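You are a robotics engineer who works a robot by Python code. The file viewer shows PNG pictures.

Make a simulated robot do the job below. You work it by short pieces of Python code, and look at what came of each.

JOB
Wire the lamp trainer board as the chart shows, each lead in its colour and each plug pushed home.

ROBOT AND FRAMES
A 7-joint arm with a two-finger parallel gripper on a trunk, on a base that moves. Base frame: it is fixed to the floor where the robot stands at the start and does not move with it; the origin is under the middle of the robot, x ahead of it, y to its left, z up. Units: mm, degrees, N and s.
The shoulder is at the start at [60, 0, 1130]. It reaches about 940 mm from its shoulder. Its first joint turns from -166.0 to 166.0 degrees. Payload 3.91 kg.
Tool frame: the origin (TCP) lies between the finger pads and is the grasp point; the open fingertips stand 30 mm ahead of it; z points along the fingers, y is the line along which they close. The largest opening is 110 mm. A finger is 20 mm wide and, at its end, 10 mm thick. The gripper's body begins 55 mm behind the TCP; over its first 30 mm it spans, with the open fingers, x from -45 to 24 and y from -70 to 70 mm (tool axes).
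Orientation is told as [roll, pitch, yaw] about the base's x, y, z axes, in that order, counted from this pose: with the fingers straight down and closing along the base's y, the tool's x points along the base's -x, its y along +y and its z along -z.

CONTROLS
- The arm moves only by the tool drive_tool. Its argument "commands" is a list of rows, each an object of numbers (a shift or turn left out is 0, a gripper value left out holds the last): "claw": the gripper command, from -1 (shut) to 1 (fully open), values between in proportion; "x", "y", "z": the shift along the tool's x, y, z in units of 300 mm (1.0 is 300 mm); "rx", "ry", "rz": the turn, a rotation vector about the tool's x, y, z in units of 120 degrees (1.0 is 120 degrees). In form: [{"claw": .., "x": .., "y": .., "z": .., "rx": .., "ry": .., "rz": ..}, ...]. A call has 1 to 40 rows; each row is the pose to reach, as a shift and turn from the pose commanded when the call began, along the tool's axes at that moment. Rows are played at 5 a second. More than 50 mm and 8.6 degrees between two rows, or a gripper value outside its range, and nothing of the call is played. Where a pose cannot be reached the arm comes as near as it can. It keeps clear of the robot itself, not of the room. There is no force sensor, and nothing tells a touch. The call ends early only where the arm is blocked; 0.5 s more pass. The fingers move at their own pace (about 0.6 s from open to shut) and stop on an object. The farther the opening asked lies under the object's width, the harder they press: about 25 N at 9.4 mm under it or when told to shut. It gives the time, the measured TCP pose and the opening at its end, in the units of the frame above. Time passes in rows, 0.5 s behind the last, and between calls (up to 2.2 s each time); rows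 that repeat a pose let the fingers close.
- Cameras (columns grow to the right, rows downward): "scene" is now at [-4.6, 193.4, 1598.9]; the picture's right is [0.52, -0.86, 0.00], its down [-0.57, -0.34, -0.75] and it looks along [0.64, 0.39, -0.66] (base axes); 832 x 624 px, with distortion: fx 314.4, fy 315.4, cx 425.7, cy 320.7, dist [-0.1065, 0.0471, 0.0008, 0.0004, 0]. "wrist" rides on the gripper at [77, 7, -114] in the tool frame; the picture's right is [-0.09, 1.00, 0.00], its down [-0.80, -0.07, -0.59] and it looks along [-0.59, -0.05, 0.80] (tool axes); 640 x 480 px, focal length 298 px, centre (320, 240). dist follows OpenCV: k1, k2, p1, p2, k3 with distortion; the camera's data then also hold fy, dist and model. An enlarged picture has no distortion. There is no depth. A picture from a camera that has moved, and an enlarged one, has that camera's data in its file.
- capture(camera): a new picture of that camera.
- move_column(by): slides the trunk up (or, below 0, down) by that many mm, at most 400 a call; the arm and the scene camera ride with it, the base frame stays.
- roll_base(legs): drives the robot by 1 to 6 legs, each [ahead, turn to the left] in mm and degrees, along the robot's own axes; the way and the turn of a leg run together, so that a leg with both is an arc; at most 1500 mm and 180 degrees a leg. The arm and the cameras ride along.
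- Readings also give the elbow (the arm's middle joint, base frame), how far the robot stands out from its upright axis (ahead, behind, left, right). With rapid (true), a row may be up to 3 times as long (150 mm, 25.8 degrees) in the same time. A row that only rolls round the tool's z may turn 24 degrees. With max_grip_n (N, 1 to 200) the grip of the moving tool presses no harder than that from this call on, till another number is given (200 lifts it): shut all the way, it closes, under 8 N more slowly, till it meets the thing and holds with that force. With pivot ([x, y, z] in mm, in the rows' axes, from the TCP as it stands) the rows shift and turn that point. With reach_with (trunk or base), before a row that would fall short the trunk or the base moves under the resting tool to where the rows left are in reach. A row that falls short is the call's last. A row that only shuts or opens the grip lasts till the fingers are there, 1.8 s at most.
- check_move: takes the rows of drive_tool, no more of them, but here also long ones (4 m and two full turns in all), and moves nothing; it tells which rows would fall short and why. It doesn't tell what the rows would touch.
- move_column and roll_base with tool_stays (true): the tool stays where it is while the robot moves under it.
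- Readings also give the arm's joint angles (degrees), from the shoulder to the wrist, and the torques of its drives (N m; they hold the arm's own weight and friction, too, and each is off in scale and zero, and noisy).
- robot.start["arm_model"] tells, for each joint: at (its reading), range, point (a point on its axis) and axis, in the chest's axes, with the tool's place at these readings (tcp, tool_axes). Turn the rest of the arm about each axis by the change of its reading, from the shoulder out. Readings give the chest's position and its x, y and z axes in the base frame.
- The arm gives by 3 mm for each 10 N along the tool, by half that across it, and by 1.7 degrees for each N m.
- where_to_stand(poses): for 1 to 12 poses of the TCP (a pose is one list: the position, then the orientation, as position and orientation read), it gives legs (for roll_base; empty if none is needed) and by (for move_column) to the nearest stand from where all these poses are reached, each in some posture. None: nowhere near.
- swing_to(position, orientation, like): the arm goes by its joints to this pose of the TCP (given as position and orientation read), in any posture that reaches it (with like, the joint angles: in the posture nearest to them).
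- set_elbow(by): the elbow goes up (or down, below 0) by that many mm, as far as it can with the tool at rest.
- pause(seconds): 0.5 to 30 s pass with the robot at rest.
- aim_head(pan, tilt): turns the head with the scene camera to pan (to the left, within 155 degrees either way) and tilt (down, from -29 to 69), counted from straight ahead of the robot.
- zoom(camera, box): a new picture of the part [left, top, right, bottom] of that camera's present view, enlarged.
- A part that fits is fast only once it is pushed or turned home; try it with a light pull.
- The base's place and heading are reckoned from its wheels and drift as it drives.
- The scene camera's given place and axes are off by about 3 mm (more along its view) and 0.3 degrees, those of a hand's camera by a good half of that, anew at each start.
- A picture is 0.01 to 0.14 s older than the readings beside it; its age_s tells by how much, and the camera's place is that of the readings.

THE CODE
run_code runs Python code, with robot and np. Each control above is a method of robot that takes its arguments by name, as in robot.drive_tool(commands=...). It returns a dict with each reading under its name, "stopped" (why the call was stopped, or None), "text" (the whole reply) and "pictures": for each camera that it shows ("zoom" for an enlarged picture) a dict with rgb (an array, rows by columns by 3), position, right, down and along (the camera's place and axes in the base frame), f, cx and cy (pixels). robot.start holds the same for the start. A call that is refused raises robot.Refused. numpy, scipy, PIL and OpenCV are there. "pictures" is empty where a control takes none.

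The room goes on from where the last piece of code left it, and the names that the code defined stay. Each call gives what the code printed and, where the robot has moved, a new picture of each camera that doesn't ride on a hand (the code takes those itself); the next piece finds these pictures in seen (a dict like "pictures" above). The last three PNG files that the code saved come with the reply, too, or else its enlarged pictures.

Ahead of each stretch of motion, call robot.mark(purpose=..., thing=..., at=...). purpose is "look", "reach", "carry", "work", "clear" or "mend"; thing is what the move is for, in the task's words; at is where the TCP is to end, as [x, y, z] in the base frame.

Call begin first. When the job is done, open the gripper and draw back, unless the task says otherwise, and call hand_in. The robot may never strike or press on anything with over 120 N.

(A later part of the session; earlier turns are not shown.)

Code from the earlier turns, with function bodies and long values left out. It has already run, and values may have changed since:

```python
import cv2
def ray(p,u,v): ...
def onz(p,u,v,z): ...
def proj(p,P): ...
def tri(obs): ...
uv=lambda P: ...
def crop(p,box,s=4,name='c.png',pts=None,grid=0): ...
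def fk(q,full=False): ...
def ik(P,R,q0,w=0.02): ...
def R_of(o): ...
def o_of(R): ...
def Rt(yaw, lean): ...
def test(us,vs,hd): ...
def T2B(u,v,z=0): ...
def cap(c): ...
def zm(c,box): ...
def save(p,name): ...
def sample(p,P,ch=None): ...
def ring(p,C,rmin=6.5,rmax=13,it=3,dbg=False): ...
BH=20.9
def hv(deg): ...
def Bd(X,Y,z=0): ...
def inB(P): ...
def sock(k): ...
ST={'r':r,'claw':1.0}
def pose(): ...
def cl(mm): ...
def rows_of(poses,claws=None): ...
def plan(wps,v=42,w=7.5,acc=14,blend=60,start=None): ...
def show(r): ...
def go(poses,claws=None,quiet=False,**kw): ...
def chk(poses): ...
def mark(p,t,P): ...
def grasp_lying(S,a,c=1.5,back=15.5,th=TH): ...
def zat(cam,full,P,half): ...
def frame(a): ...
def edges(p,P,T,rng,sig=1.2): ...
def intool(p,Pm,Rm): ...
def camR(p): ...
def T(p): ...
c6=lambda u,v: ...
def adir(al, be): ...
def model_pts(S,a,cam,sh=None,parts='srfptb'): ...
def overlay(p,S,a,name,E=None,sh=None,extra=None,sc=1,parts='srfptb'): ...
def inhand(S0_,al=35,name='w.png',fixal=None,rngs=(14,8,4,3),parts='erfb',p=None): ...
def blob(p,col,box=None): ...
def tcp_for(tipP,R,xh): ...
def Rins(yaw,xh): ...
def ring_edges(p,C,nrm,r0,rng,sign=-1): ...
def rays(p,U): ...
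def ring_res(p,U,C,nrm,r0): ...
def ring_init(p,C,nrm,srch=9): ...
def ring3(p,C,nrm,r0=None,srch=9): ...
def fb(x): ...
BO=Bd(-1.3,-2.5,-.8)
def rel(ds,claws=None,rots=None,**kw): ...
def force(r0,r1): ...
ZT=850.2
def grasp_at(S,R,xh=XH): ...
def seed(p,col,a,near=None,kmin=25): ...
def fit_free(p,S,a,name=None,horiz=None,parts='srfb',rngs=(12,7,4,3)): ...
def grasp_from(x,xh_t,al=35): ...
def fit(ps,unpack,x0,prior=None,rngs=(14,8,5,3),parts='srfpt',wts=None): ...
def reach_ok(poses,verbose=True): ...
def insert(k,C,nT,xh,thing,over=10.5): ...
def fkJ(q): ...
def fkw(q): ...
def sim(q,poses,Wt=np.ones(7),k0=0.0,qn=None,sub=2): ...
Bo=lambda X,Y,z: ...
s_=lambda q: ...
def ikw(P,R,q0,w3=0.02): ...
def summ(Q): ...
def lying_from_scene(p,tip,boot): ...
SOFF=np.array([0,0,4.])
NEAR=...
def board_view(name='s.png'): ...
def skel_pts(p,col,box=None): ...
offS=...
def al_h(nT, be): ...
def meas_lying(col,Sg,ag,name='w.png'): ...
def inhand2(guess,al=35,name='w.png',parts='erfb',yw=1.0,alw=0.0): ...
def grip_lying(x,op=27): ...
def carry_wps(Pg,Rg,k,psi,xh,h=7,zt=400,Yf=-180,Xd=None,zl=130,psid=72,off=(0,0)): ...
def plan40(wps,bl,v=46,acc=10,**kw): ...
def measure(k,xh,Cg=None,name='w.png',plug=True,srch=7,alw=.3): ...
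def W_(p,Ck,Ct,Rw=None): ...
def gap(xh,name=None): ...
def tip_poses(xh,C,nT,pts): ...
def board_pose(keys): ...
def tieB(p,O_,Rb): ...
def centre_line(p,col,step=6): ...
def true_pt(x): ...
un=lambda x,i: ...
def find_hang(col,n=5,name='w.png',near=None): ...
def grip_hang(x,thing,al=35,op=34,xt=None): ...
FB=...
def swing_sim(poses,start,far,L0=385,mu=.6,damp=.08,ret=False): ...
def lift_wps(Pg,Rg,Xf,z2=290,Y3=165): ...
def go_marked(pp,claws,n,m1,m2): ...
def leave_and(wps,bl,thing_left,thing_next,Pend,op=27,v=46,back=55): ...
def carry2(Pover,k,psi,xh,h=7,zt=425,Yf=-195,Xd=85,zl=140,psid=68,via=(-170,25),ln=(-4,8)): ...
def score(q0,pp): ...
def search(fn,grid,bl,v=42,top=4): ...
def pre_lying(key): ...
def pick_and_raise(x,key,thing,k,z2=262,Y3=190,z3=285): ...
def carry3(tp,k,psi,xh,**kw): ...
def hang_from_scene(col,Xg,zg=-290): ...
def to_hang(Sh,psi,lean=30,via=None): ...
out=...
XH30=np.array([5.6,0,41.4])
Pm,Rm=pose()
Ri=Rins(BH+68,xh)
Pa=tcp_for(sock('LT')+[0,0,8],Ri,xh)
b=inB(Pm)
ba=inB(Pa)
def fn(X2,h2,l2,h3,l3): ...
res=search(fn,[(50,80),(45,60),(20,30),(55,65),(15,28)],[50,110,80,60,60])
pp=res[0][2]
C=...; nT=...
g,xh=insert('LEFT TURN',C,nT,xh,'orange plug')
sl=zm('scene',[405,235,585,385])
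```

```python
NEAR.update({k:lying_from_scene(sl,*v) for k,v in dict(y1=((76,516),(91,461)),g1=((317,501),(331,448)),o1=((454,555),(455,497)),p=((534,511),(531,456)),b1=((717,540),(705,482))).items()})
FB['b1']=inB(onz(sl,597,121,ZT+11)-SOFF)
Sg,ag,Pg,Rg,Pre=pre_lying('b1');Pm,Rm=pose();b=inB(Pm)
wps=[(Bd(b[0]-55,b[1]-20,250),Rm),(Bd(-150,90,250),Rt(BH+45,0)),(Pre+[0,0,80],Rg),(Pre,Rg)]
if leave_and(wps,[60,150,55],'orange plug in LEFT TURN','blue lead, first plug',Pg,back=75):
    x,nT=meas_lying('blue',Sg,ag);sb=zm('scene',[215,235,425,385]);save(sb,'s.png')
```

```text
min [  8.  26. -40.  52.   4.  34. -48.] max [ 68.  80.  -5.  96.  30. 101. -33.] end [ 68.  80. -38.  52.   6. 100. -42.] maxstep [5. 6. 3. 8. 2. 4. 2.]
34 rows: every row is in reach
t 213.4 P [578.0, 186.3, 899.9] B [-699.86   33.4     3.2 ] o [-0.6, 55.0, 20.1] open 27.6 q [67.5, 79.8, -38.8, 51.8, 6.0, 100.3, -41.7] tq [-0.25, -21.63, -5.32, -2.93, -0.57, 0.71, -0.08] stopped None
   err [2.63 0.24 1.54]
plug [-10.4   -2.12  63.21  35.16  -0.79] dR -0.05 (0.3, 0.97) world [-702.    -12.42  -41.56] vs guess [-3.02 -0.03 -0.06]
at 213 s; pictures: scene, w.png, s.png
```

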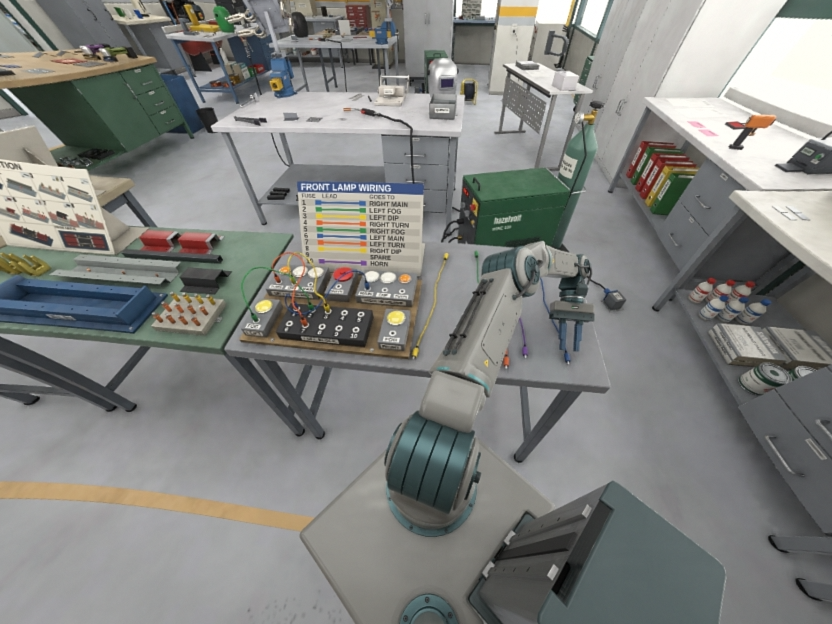

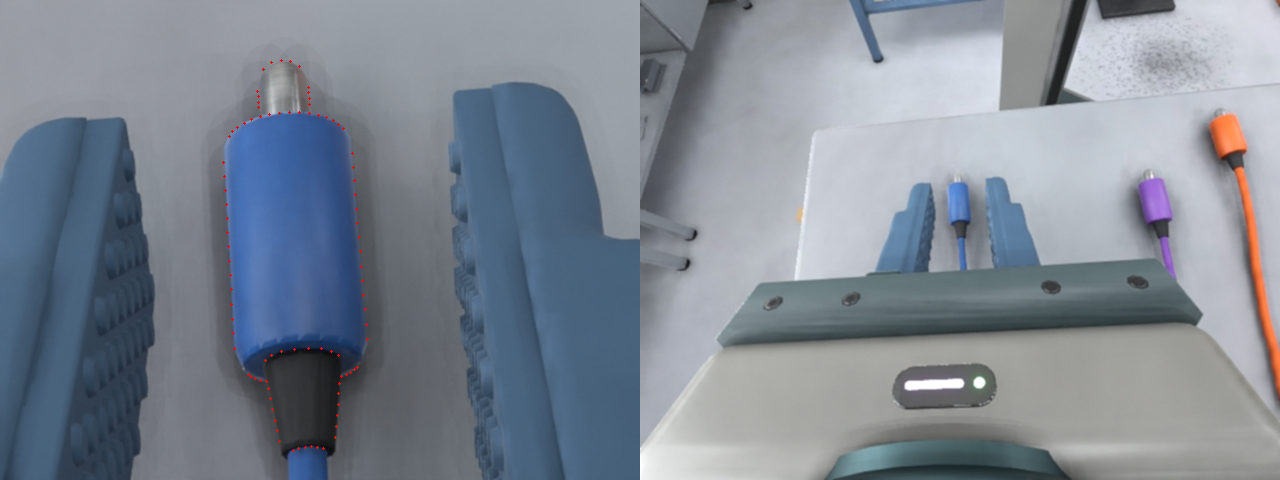

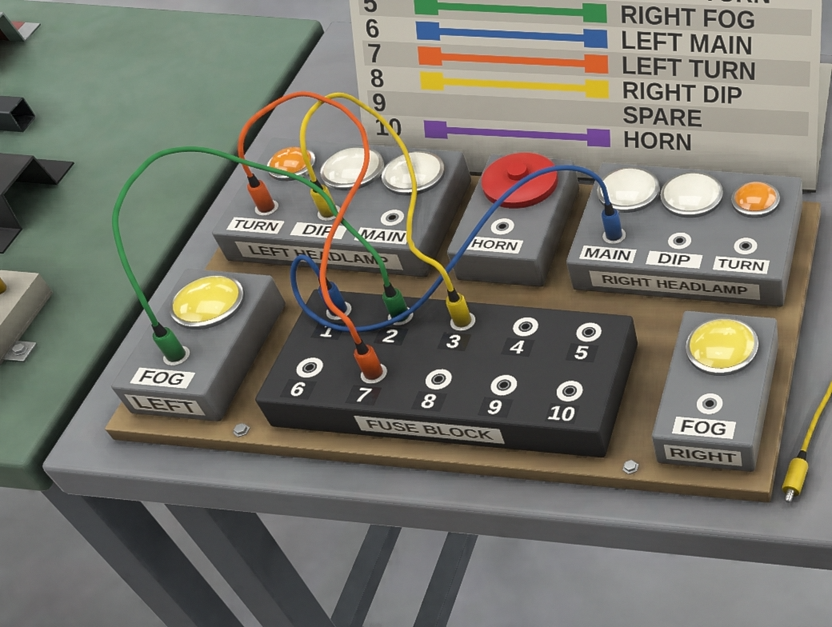

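```python
xh=pick_and_raise(x,'b1','blue lead, first plug to fuse 6','6',z2=280,Y3=200,z3=290)
```

```text
t 215.0 P [572.4, 182.8, 876.2] B [-701.13   26.92  -20.5 ] o [-0.5, 54.8, 21.1] open 12.4 q [67.5, 81.3, -38.1, 53.0, 6.1, 97.4, -41.4] tq [0.03, -21.29, -5.72, -2.77, -0.64, 0.76, -0.08] stopped None
   err [ 1.81  1.15 -0.09]
in hand [ 4.96  0.15 43.63 35.27  0.31] (0.35, 0.95) finger clearance 6.7 axis at fingertip x=-1.4
  min [ 63.  41. -43.  53.   5.  78. -51.] max [ 69.  81. -34.  73.  32.  98. -42.] end [ 69.  46. -34.  53.  32.  78. -44.] maxstep [1. 7. 2. 5. 5. 3. 2.]
17 rows: every row is in reach
t 218.9 P [729.6, 256.5, 1186.7] B [-688.36  200.07  290.  ] o [0.3, -11.8, 21.0] open 12.4 q [69.4, 46.1, -33.8, 52.5, 32.1, 78.5, -44.2] tq [0.06, -18.69, -3.42, -5.11, 0.16, -0.08, -0.04] stopped None
   err [ 0.25 -0.44  0.  ]
at 220 s; pictures: scene, w.png, s.png
```

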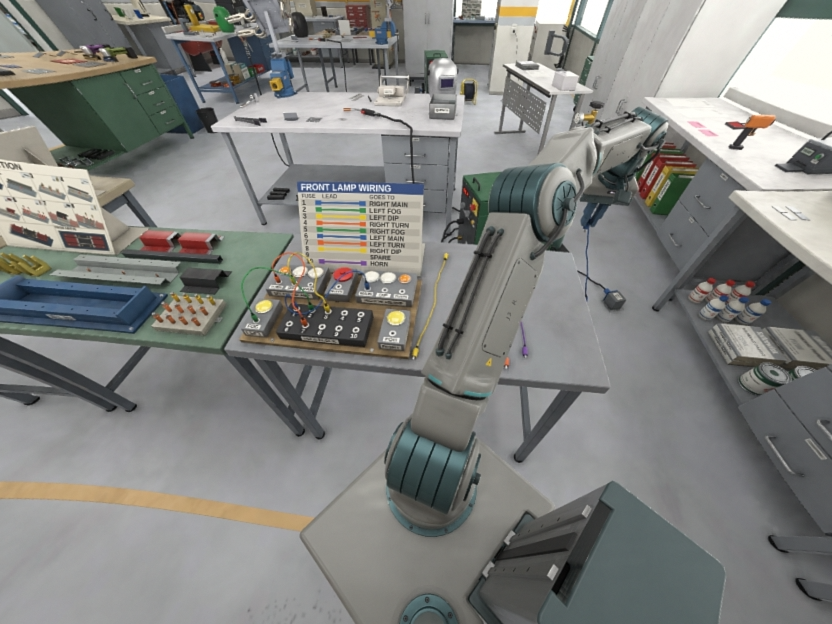

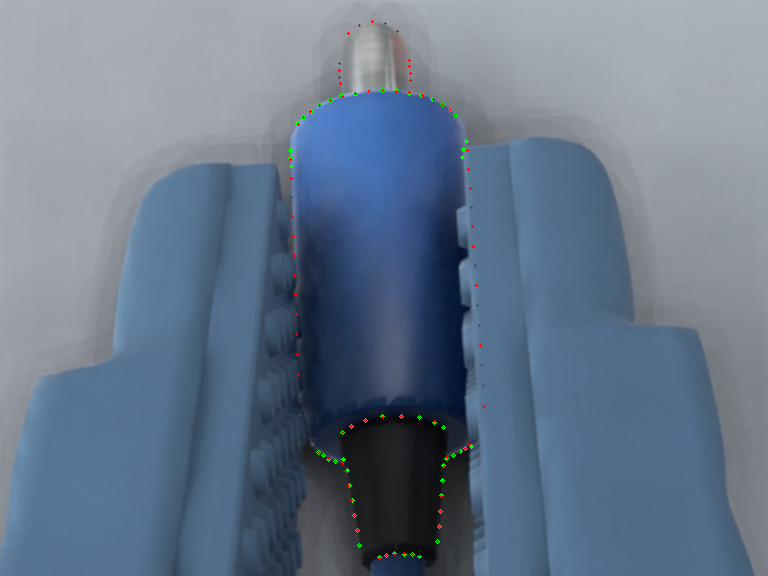

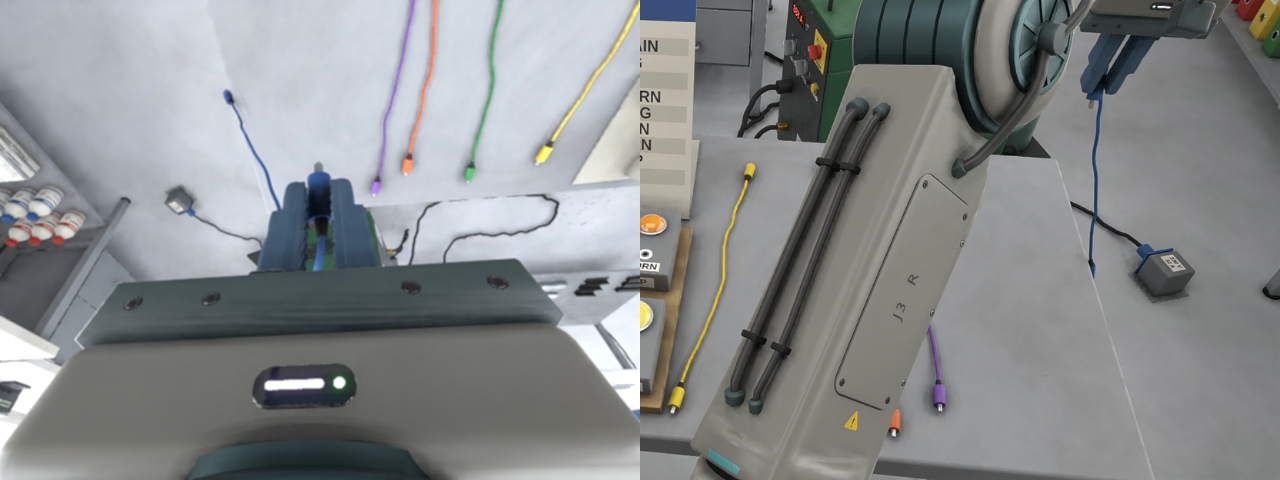

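```python
Wc=ST['W'];S=cap('scene');Sc=dict(S,position=S['position']-offS)
X_,r_=tri([(Wc,229,98),(Sc,440+452/640*180*1.0,190+270/480*195)]);print(inB(X_),inB(onz(Wc,229,98,ZT-10)))
wps,bl=carry2((-480,130),'6',40,xh,Xd=120,psid=65)
wps=[(Bd(-762,215,300),Rt(BH-8,30)),(Bd(-745,195,385),Rt(BH-5,32))]+wps[:];wps[2]=(Bd(-480,130,420),Rt(BH+8,12));bl=[40,60]+bl
pp=plan40(wps,bl,v=44,acc=9);Q=sim(ST['r']['joint angles'],pp);summ(Q);reach_ok(pp)
```

```text
[-806.36  306.05 -116.81] [-816.64  274.97  -56.5 ]
  min [-14.   7. -35.  52.  -3.  -6. -47.] max [ 77.  46.   2. 117.  43.  91.  14.] end [-12.  38. -15. 114.   1.  -6.  14.] maxstep [ 6.  5.  5.  7.  5. 10.  4.]
41 rows: every row is in reach
at 220 s; pictures: scene
```

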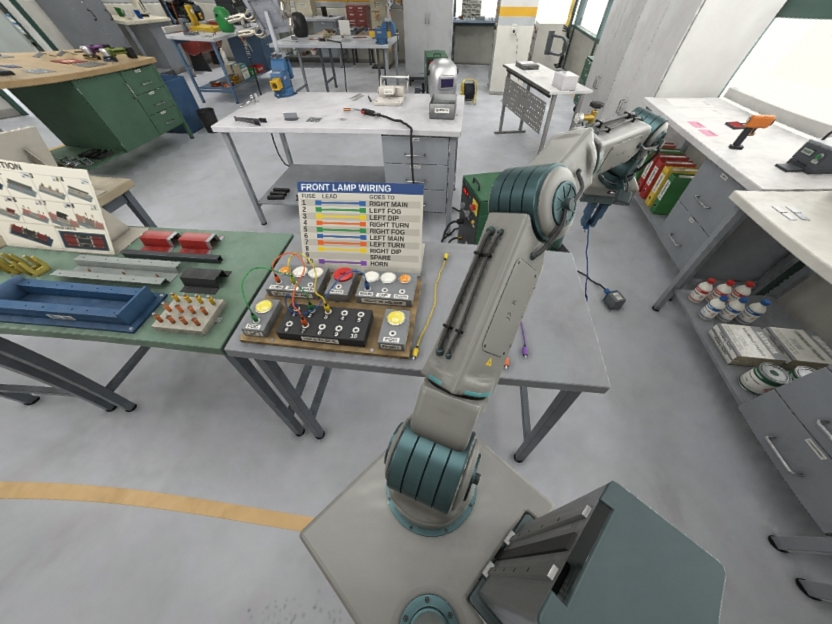

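```python
p1=plan([(Bd(-768,222,300),Rt(BH-8,30)),(Bd(-755,205,390),Rt(BH-5,32))],v=30,acc=8,blend=40)
mark('carry','blue lead, first plug to fuse 6',sock('6')+[0,0,50])
if reach_ok(p1): go(p1)
ims=[]
for i in range(6): ims.append(cv2.resize(zm('scene',[520,180,680,330])['rgb'],None,fx=.5,fy=.5,interpolation=cv2.INTER_AREA))
save(np.vstack([np.hstack(ims[:3]),np.hstack(ims[3:])]),'s.png')
```

```text
10 rows: every row is in reach
t 222.2 P [757.6, 195.8, 1287.2] B [-755.05  204.58  390.5 ] o [-0.1, -31.9, 16.0] open 12.4 q [79.7, 42.3, -29.5, 45.2, 41.4, 72.7, -44.8] tq [-0.2, -19.44, -2.35, -5.28, 0.48, -0.57, -0.1] stopped None
   err [-0.38 -0.2   0.5 ]
at 224 s; pictures: scene, s.png
```

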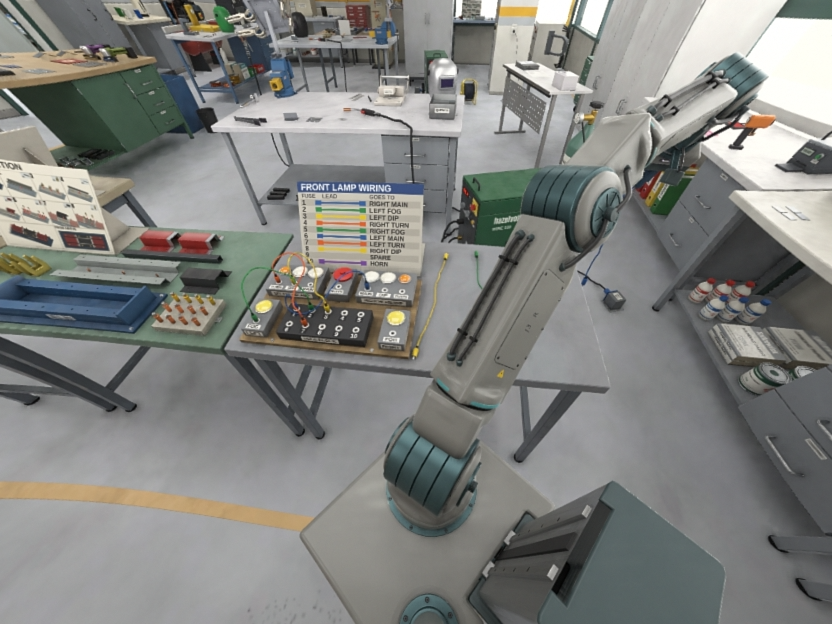

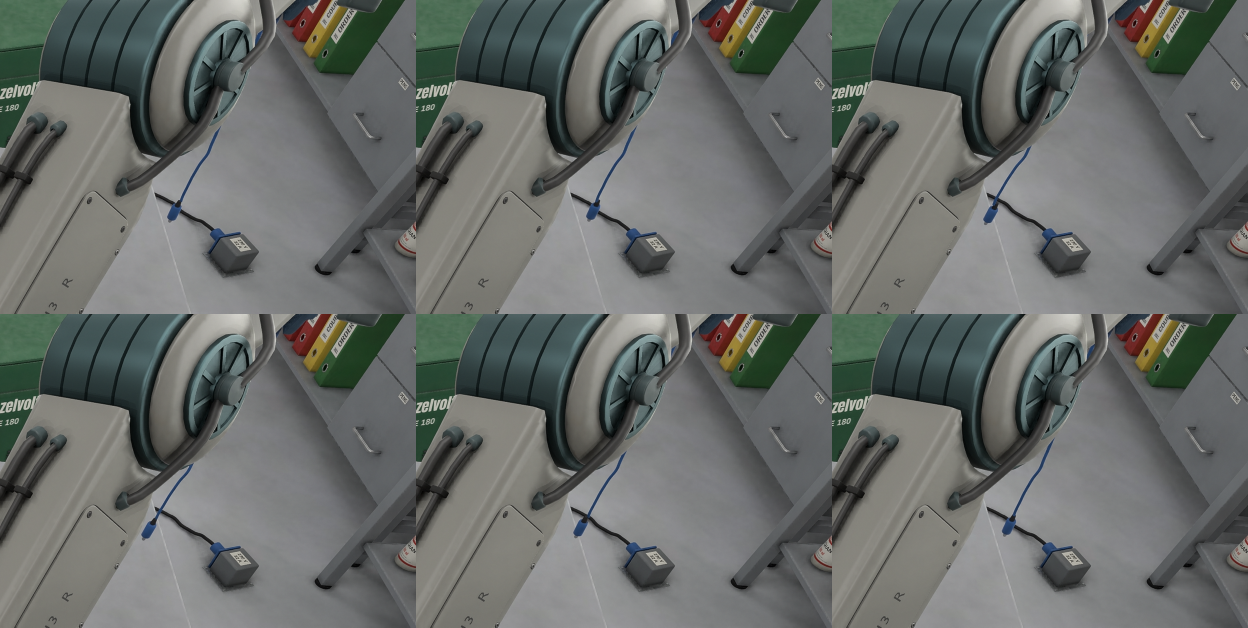

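```python
pp=plan40(wps[2:],bl[2:],v=44,acc=9);Q=sim(ST['r']['joint angles'],pp);summ(Q)
if reach_ok(pp) and Q[:,1].min()>4 and len(pp)<=40:
    mark('carry','blue lead, first plug to fuse 6',pp[-1][0])
    go(pp);C,nT,xh=measure('6',xh);sb=zm('scene',[215,235,425,435]);save(sb,'s.png')
```

```text
min [-13.   6. -33.  45.  -5.  -6. -45.] max [ 79.  42.   3. 117.  41.  91.  16.] end [-12.  38. -15. 114.  -0.  -6.  16.] maxstep [6. 4. 6. 7. 4. 9. 3.]
40 rows: every row is in reach
t 235.0 P [254.9, 905.9, 948.2] B [ 87.66 -11.73  51.5 ] o [-0.8, -35.4, 61.3] open 12.4 q [-12.0, 39.0, -14.9, 113.6, 2.2, -5.8, 13.2] tq [0.31, -16.36, -1.89, -3.34, -0.08, -0.74, -0.09] stopped None
   err [ 3.78  2.73 -3.75]
in hand [ 4.73 -0.09 44.28 36.26  0.23] (0.5, 0.88) finger clearance 6.9 axis at fingertip x=-2.4
ring [14.21 -0.09 51.86] (82, 0.042) board [-1.    2.85  1.  ] | tip height 1.90  off fwd -3.19 side -0.06 | tilt -0.9 -0.5
at 237 s; pictures: scene, w.png, s.png
```

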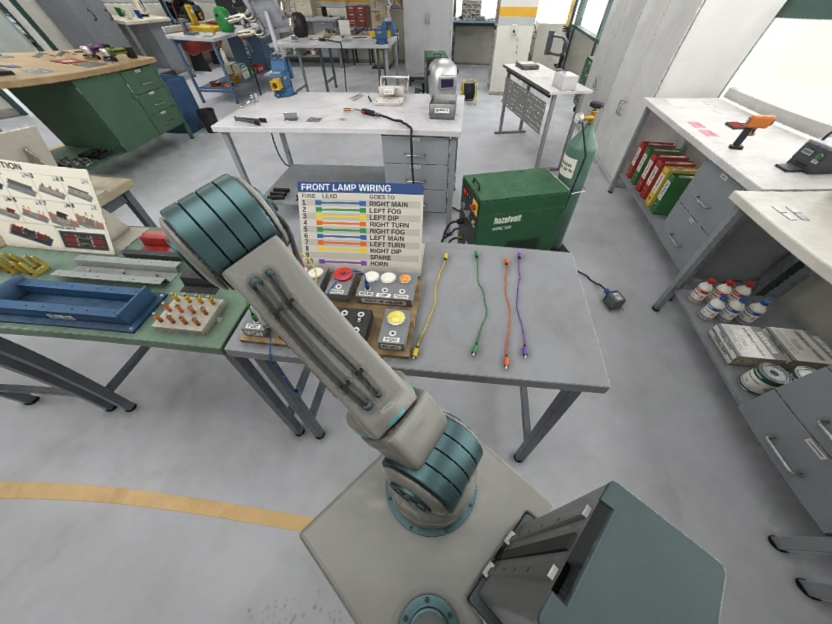

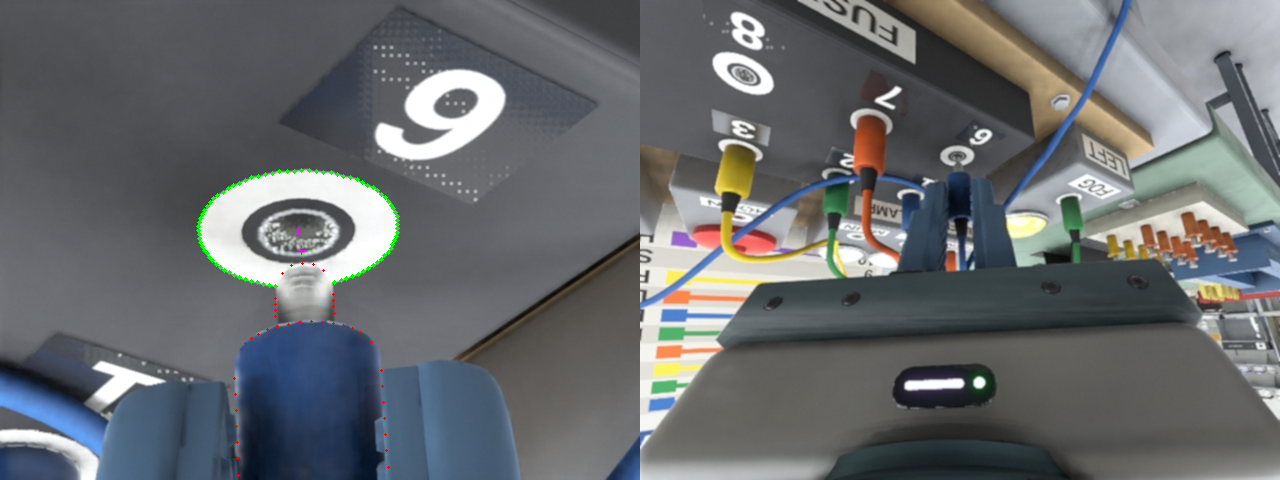

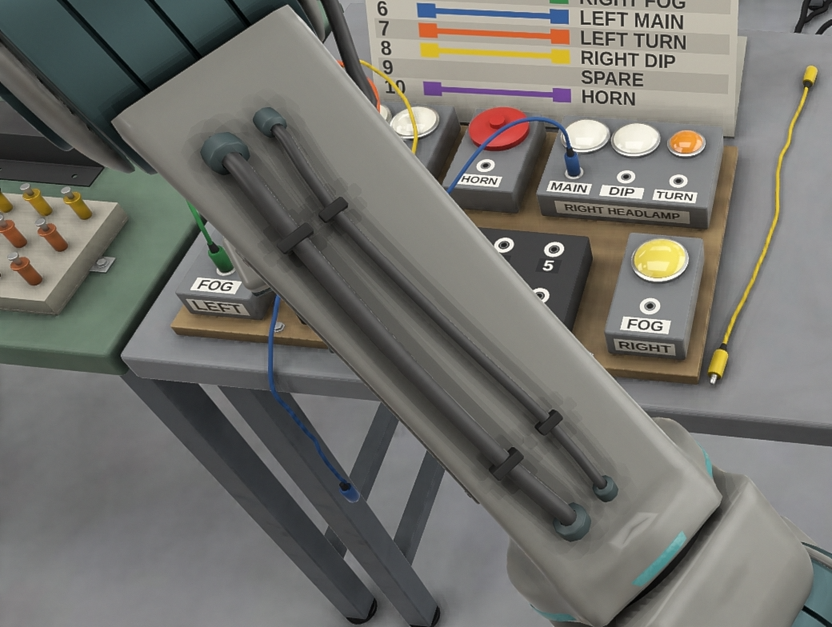

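```python
g,xh=insert('fuse 6',C,nT,xh,'blue plug')
Sh=hang_from_scene('blue',130)
```

```text
t 239.5 P [253.2, 902.3, 937.1] B [ 84.9 -14.6  40.4] o [-0.8, -35.6, 61.3] open 12.4 q [-12.0, 40.2, -14.8, 114.3, 2.6, -8.0, 13.3] tq [-1.73, -16.12, -1.39, -2.54, 0.03, -0.18, -0.12] stopped None
   err [-0.19 -0.8   0.87]
force [ 2.78  1.63 -0.55]
in hand [ 4.76  0.12 43.97 36.52  0.39] (0.46, 0.91) finger clearance 6.6 axis at fingertip x=-2.2
gap 0.28 [0.28] tilt -1.0
hanging shoulder [ 156.19  -97.   -322.55] [373 304  26  27 499]
at 241 s; pictures: scene, w.png
```

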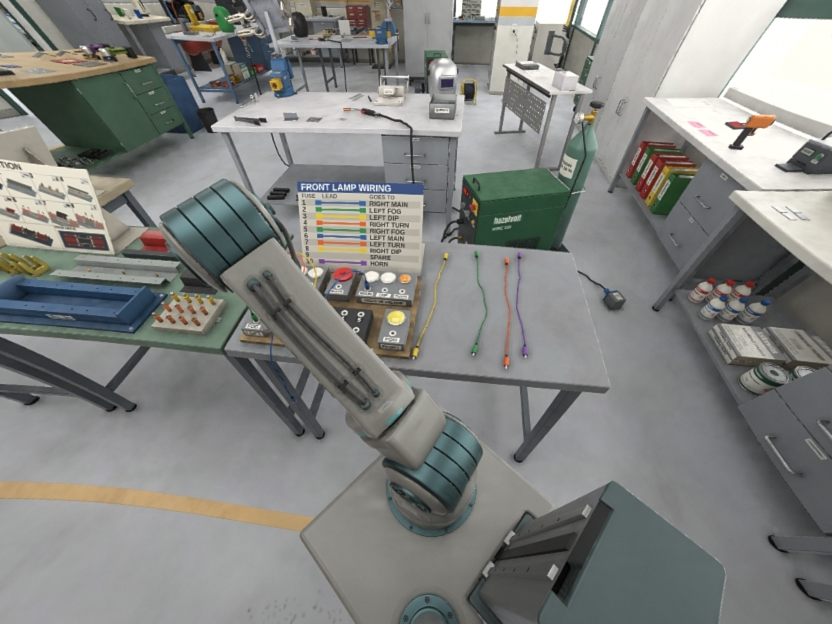

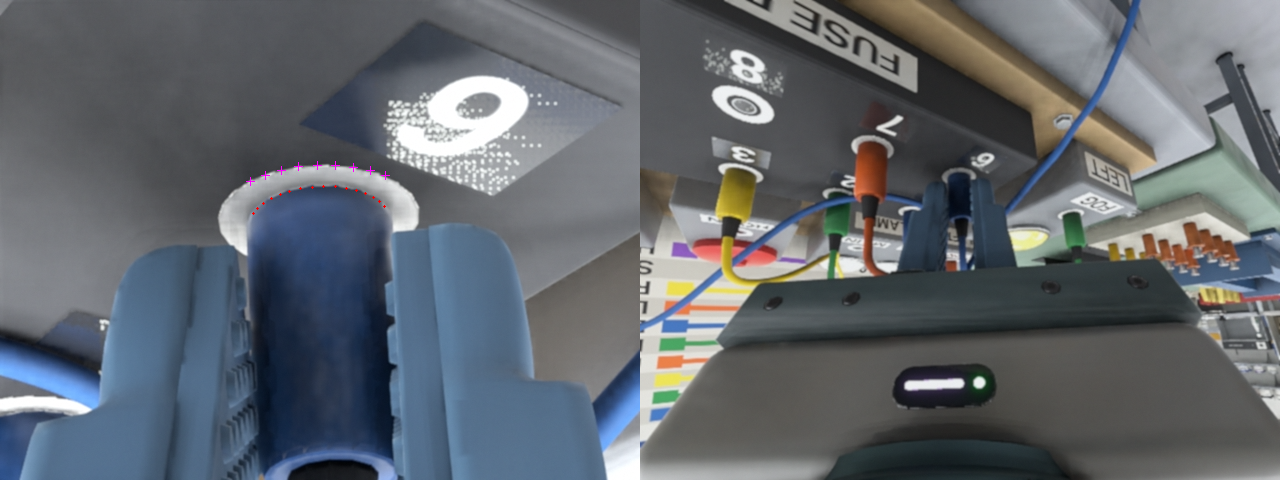

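```python
wps,bl,Ph=to_hang(Sh+Bd(-8,0,10)-BO,30,via=70)
if leave_and(wps,bl,'blue plug in fuse 6','blue lead, second plug',Ph,op=34):
    out=find_hang('blue',5);sb=zm('scene',[215,235,425,435]);save(sb,'s.png');print(inB(ST['r']['elbow']))
```

```text
min [-47.  29. -32.  97.   2. -15.  12.] max [-12.  79. -15. 125.  23.   1.  33.] end [-34.  79. -19.  97.  22. -15.  33.] maxstep [8. 6. 4. 5. 3. 3. 4.]
20 rows: every row is in reach
t 245.7 P [124.7, 895.5, 661.1] B [ 124.39 -137.07 -235.6 ] o [-0.2, -30.1, 51.0] open 34.4 q [-33.2, 79.5, -19.2, 96.4, 23.3, -14.4, 31.7] tq [0.41, -18.4, -4.28, -0.98, 0.06, -0.53, -0.08] stopped None
   err [3.13 2.93 1.92]
[-4.81 -2.07 76.33 30.82  0.34] (0.27, 0.99) [ 143.65  -99.18 -299.22]
[-4.81 -2.08 76.29 30.79  0.33] (0.36, 0.97) [ 143.63  -99.2  -299.19]
[-4.81 -2.08 76.29 30.79  0.33] (0.26, 0.96) [ 143.64  -99.2  -299.18]
[-4.81 -2.08 76.32 30.82  0.32] (0.3, 0.99) [ 143.64  -99.18 -299.21]
[-4.79 -2.08 76.27 30.79  0.33] (0.37, 0.97) [ 143.62  -99.22 -299.17]
vertical would be 30.16688319311857
[  24.3  -345.06  267.9 ]
at 246 s; pictures: scene, w.png, s.png
```

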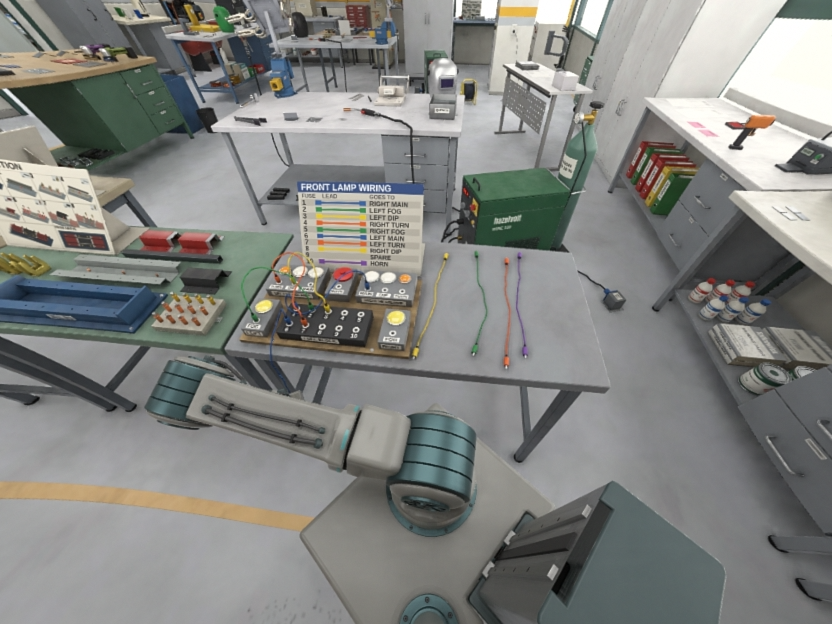

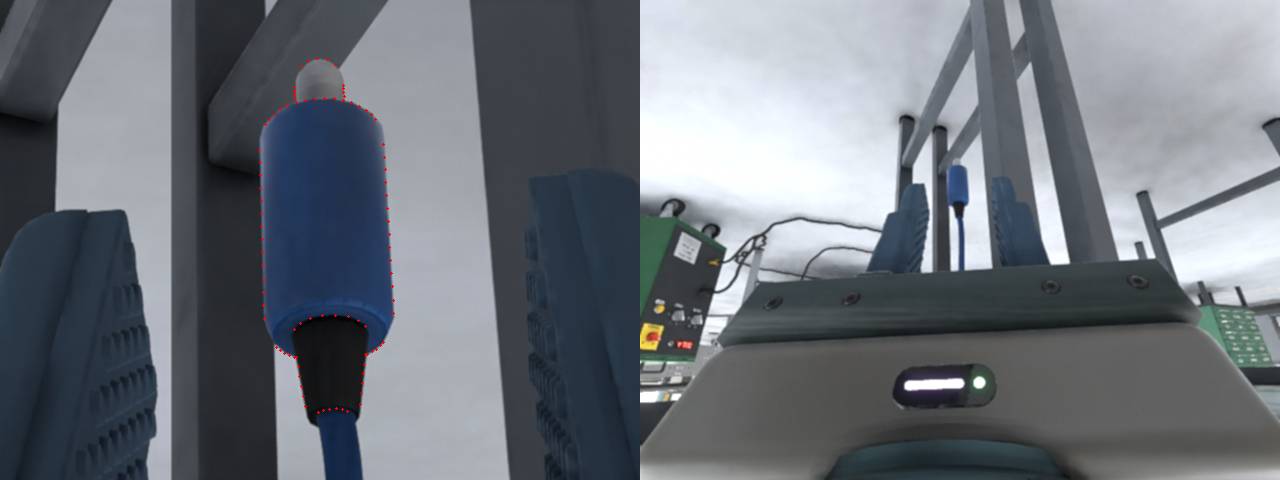

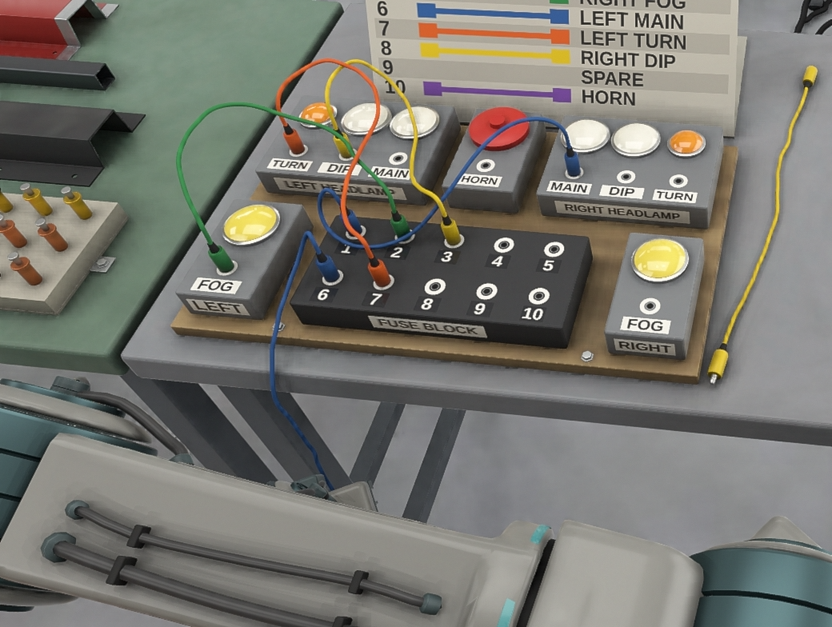

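```python
xh=grip_hang(out[-1],'blue lead, second plug',al=30,xt=XH30)
Pm,Rm=pose();Ri=Rins(BH+98,xh);Pa=tcp_for(sock('LM')+[0,0,11],Ri,xh);b=inB(Pm);ba=inB(Pa)
def fn(X2,h2,l2,h3,l3):
    return [(Bd(b[0]-10,-178,b[2]+70),Rt(BH+40,30)),(Bd(X2,-165,120),Rt(BH+h2,l2)),(Bd(65,-10,275),Rt(BH+h3,l3)),(Bd(ba[0]-3,ba[1],245),Ri),(Pa,Ri)]
res=search(fn,[(80,110),(55,70),(20,30),(75,90),(20,30)],[50,110,80,70])
```

```text
5 rows: every row is in reach
t 247.6 P [142.7, 914.6, 635.2] B [ 135.81 -113.44 -261.5 ] o [0.0, -29.5, 50.7] open 12.7 q [-29.6, 83.5, -18.9, 89.2, 22.1, -11.7, 30.9] tq [-0.38, -18.56, -4.47, -1.34, 0.11, -0.51, -0.06] stopped None
   err [-0.88 -0.37 -1.17]
in hand [ 5.41 -0.17 42.28 30.31 -0.01] (0.49, 0.97) finger clearance 6.5 axis at fingertip x=1.1
73 (110, 55, 20, 75, 20) 28  min [-33.  20. -19.  61.  -2. -18. -79.] max [ 32.  83.  19. 118.  22.  60.  31.] end [ 32.  60.  19.  65.  16.  46. -79.] maxstep [7. 7. 4. 9. 3. 6. 9.]
74 (110, 70, 20, 75, 20) 28  min [-33.  21. -19.  61. -11. -18. -71.] max [ 38.  83.  32. 119.  22.  59.  31.] end [ 38.  62.  31.  65.   1.  45. -71.] maxstep [8. 7. 7. 9. 5. 7. 8.]
75 (80, 55, 20, 75, 20) 28  min [-33.  19. -19.  61.  -3. -18. -78.] max [ 33.  83.  21. 122.  22.  60.  31.] end [ 33.  60.  21.  65.  14.  46. -78.] maxstep [7. 7. 5. 9. 3. 6. 9.]
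75 (110, 70, 20, 90, 20) 28  min [-33.  23. -19.  61. -11. -18. -70.] max [ 39.  83.  35. 119.  22.  60.  31.] end [ 39.  63.  34.  65.  -2.  45. -70.] maxstep [9. 7. 8. 8. 5. 7. 9.]
at 248 s; pictures: scene, w.png
```

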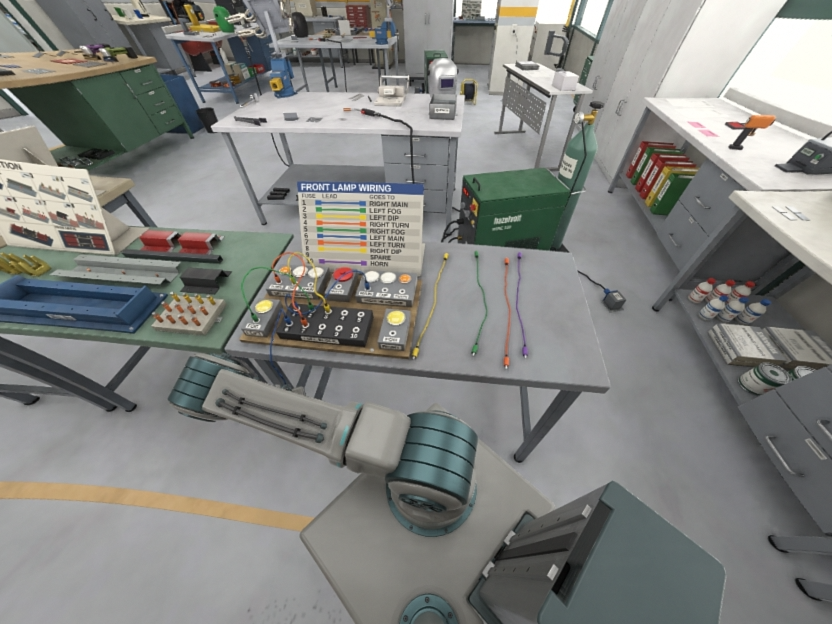

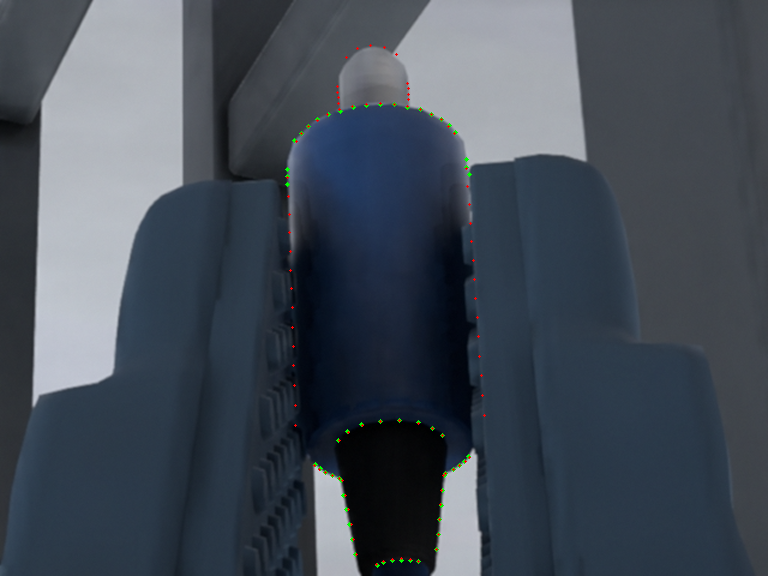

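```python
pp=res[0][2];mark('carry','blue lead, second plug to LEFT MAIN',Pa)
if reach_ok(pp):
    go(pp);C,nT,xh=measure('LM',xh,alw=.1);sb=zm('scene',[215,215,425,385]);save(sb,'s.png')
```

```text
28 rows: every row is in reach
t 253.6 P [425.7, 957.6, 955.2] B [ 75.03 166.28  58.5 ] o [0.1, -30.5, 119.0] open 12.7 q [32.8, 60.2, 19.9, 65.2, 15.8, 46.1, -79.7] tq [-0.56, -21.18, 3.18, -5.21, 0.37, -0.05, -0.03] stopped None
   err [ 1.06 -3.29 -1.5 ]
in hand [ 5.4   0.   42.19 29.74  0.25] (0.54, 0.86) finger clearance 6.5 axis at fingertip x=1.3
ring [11.81  1.52 60.01] (62, 0.03) board [-0.13 -2.49  0.81] | tip height 8.82  off fwd 3.40 side 1.47 | tilt 0.8 0.2
at 255 s; pictures: scene, w.png, s.png
```

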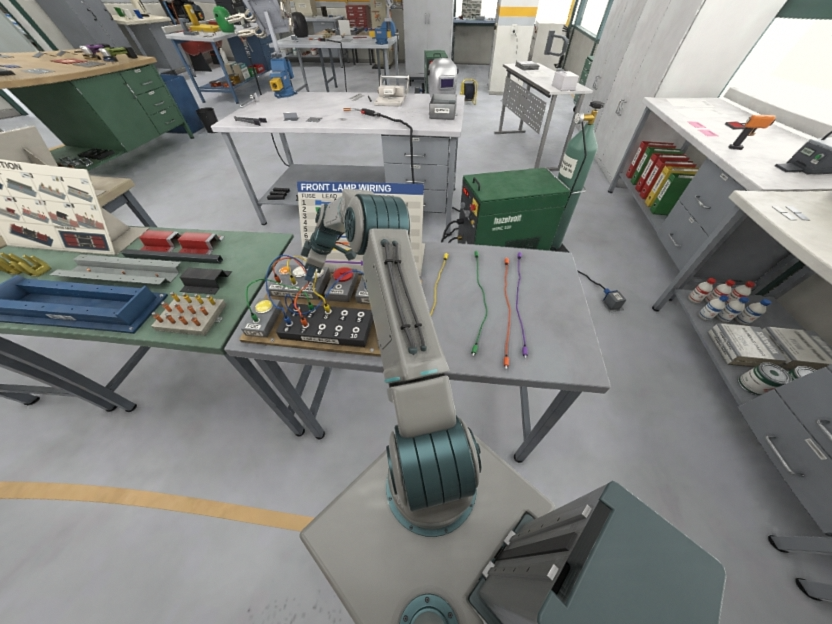

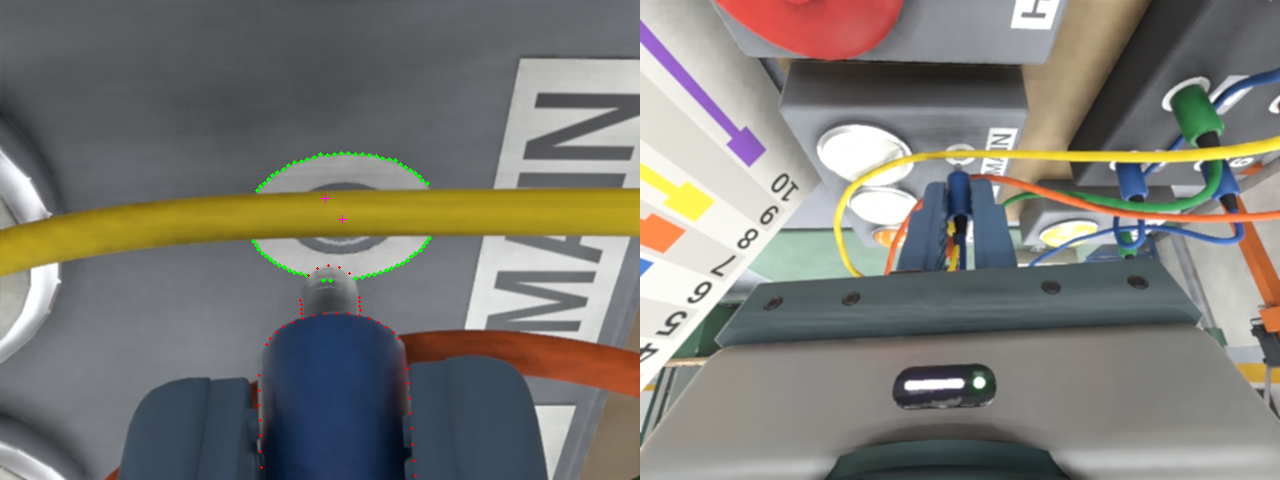

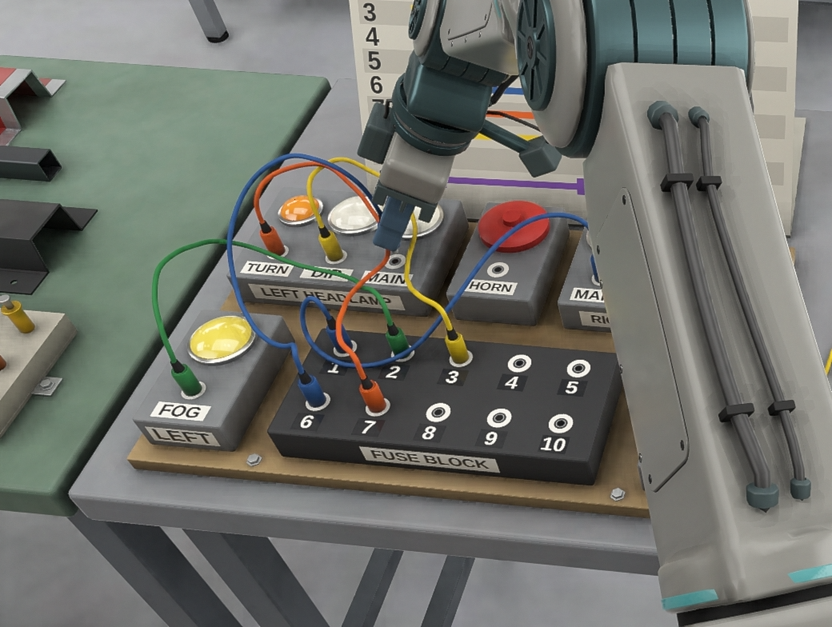

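```python
import inspect
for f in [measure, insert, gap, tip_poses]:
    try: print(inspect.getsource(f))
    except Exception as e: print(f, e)
W=cap('wrist'); save(W,'w.png') if False else None
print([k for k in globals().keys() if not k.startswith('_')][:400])
```

```text
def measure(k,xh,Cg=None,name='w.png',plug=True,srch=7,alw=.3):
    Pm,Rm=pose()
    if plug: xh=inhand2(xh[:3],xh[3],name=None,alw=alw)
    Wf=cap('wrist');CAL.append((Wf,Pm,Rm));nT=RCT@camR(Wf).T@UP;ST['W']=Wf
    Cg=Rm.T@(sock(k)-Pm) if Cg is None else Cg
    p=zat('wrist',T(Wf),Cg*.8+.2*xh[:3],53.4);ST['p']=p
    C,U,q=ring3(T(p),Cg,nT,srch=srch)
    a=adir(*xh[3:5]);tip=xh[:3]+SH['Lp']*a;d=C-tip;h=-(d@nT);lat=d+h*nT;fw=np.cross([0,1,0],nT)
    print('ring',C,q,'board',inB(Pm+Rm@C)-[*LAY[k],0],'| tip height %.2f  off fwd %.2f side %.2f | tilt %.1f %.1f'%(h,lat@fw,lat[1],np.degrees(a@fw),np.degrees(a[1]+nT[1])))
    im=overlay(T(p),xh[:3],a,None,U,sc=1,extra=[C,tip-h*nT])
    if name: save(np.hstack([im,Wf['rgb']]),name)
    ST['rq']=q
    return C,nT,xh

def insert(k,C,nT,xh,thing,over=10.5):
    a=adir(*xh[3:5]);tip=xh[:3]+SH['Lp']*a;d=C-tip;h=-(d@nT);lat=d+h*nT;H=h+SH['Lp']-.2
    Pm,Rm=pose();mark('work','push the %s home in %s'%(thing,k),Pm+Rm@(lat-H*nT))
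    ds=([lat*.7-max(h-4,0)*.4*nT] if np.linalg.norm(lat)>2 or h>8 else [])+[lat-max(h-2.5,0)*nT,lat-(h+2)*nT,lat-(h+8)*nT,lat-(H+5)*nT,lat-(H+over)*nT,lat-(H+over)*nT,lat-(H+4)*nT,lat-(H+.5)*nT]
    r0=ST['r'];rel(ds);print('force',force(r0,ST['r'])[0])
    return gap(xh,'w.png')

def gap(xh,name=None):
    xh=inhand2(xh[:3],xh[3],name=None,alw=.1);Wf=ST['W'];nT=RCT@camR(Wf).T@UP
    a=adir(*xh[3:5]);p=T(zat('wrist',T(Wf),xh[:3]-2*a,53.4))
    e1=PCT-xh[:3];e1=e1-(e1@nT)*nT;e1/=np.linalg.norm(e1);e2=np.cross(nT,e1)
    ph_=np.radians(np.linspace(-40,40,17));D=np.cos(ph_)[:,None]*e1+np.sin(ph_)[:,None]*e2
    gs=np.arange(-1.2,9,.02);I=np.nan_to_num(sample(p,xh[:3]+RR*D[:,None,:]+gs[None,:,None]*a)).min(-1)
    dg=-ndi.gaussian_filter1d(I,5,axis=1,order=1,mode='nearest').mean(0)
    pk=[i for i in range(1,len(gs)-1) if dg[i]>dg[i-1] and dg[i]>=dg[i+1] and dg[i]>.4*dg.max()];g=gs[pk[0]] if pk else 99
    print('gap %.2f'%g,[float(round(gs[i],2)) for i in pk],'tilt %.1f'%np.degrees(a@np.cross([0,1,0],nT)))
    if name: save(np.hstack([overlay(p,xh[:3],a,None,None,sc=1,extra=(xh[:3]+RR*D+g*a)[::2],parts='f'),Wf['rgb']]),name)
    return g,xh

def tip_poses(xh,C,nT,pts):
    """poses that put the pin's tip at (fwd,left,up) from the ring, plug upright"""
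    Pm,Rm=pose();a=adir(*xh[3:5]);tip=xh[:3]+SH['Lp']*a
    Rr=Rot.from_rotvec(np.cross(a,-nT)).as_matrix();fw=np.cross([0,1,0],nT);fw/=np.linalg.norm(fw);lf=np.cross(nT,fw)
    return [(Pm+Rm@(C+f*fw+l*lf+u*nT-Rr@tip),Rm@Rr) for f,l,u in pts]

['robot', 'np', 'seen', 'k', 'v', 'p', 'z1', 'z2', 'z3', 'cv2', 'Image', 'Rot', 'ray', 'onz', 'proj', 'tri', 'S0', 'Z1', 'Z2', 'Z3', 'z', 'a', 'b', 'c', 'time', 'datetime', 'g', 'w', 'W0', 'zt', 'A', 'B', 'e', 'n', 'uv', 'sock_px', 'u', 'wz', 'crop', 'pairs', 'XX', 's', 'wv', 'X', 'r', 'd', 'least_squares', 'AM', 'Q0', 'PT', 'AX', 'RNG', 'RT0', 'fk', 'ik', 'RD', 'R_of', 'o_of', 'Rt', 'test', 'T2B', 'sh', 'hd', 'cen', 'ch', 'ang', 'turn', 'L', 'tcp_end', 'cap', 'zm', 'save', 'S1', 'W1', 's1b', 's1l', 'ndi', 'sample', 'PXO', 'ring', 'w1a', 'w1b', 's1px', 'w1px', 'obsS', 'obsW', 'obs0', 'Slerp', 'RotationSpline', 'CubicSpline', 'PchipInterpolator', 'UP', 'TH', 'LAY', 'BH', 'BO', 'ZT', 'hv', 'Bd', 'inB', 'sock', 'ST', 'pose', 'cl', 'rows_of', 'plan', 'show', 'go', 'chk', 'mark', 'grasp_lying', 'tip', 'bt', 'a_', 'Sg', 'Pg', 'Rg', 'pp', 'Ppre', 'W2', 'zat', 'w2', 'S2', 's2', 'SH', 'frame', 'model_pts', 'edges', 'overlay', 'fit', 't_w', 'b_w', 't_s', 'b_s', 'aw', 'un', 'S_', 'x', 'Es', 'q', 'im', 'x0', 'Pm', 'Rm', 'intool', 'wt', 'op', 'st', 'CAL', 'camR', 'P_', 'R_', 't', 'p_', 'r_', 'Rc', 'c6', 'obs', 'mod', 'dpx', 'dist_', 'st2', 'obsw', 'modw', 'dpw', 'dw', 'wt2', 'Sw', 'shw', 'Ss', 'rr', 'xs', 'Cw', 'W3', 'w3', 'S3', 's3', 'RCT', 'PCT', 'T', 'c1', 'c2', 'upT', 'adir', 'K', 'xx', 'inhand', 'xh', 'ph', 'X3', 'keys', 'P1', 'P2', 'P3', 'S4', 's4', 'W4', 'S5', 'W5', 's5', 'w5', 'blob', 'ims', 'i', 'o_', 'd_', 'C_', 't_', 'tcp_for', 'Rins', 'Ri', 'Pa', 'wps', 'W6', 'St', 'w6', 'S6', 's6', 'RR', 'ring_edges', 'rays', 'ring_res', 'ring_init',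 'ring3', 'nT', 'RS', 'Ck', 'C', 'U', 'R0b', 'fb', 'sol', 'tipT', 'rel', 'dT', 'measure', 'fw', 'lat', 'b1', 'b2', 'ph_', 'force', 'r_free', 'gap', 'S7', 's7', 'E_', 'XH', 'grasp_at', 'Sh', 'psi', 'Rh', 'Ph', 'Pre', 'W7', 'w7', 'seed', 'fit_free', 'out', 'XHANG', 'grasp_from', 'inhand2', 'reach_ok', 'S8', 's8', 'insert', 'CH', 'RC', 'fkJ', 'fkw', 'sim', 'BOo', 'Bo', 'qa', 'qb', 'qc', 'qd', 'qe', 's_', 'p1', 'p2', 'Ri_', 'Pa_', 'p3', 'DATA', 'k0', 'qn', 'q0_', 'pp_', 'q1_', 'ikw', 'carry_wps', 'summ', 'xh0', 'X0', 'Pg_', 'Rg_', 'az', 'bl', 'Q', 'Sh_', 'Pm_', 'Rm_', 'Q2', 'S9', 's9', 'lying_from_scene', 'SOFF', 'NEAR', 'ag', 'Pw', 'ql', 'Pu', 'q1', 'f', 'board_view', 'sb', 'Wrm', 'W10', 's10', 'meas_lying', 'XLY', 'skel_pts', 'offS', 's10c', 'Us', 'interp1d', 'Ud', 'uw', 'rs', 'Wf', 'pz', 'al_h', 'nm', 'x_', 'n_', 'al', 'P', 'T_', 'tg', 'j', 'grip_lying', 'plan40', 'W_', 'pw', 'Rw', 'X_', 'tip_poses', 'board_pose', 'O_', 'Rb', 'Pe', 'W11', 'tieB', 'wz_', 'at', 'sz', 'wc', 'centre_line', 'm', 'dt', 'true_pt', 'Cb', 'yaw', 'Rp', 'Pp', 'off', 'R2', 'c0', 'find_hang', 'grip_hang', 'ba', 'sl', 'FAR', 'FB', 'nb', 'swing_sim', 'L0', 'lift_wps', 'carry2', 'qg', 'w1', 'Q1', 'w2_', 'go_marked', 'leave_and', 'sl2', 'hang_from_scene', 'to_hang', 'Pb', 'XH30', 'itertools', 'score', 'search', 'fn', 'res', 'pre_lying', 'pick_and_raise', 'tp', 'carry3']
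at 255 s; pictures: none, as the robot has not moved
```

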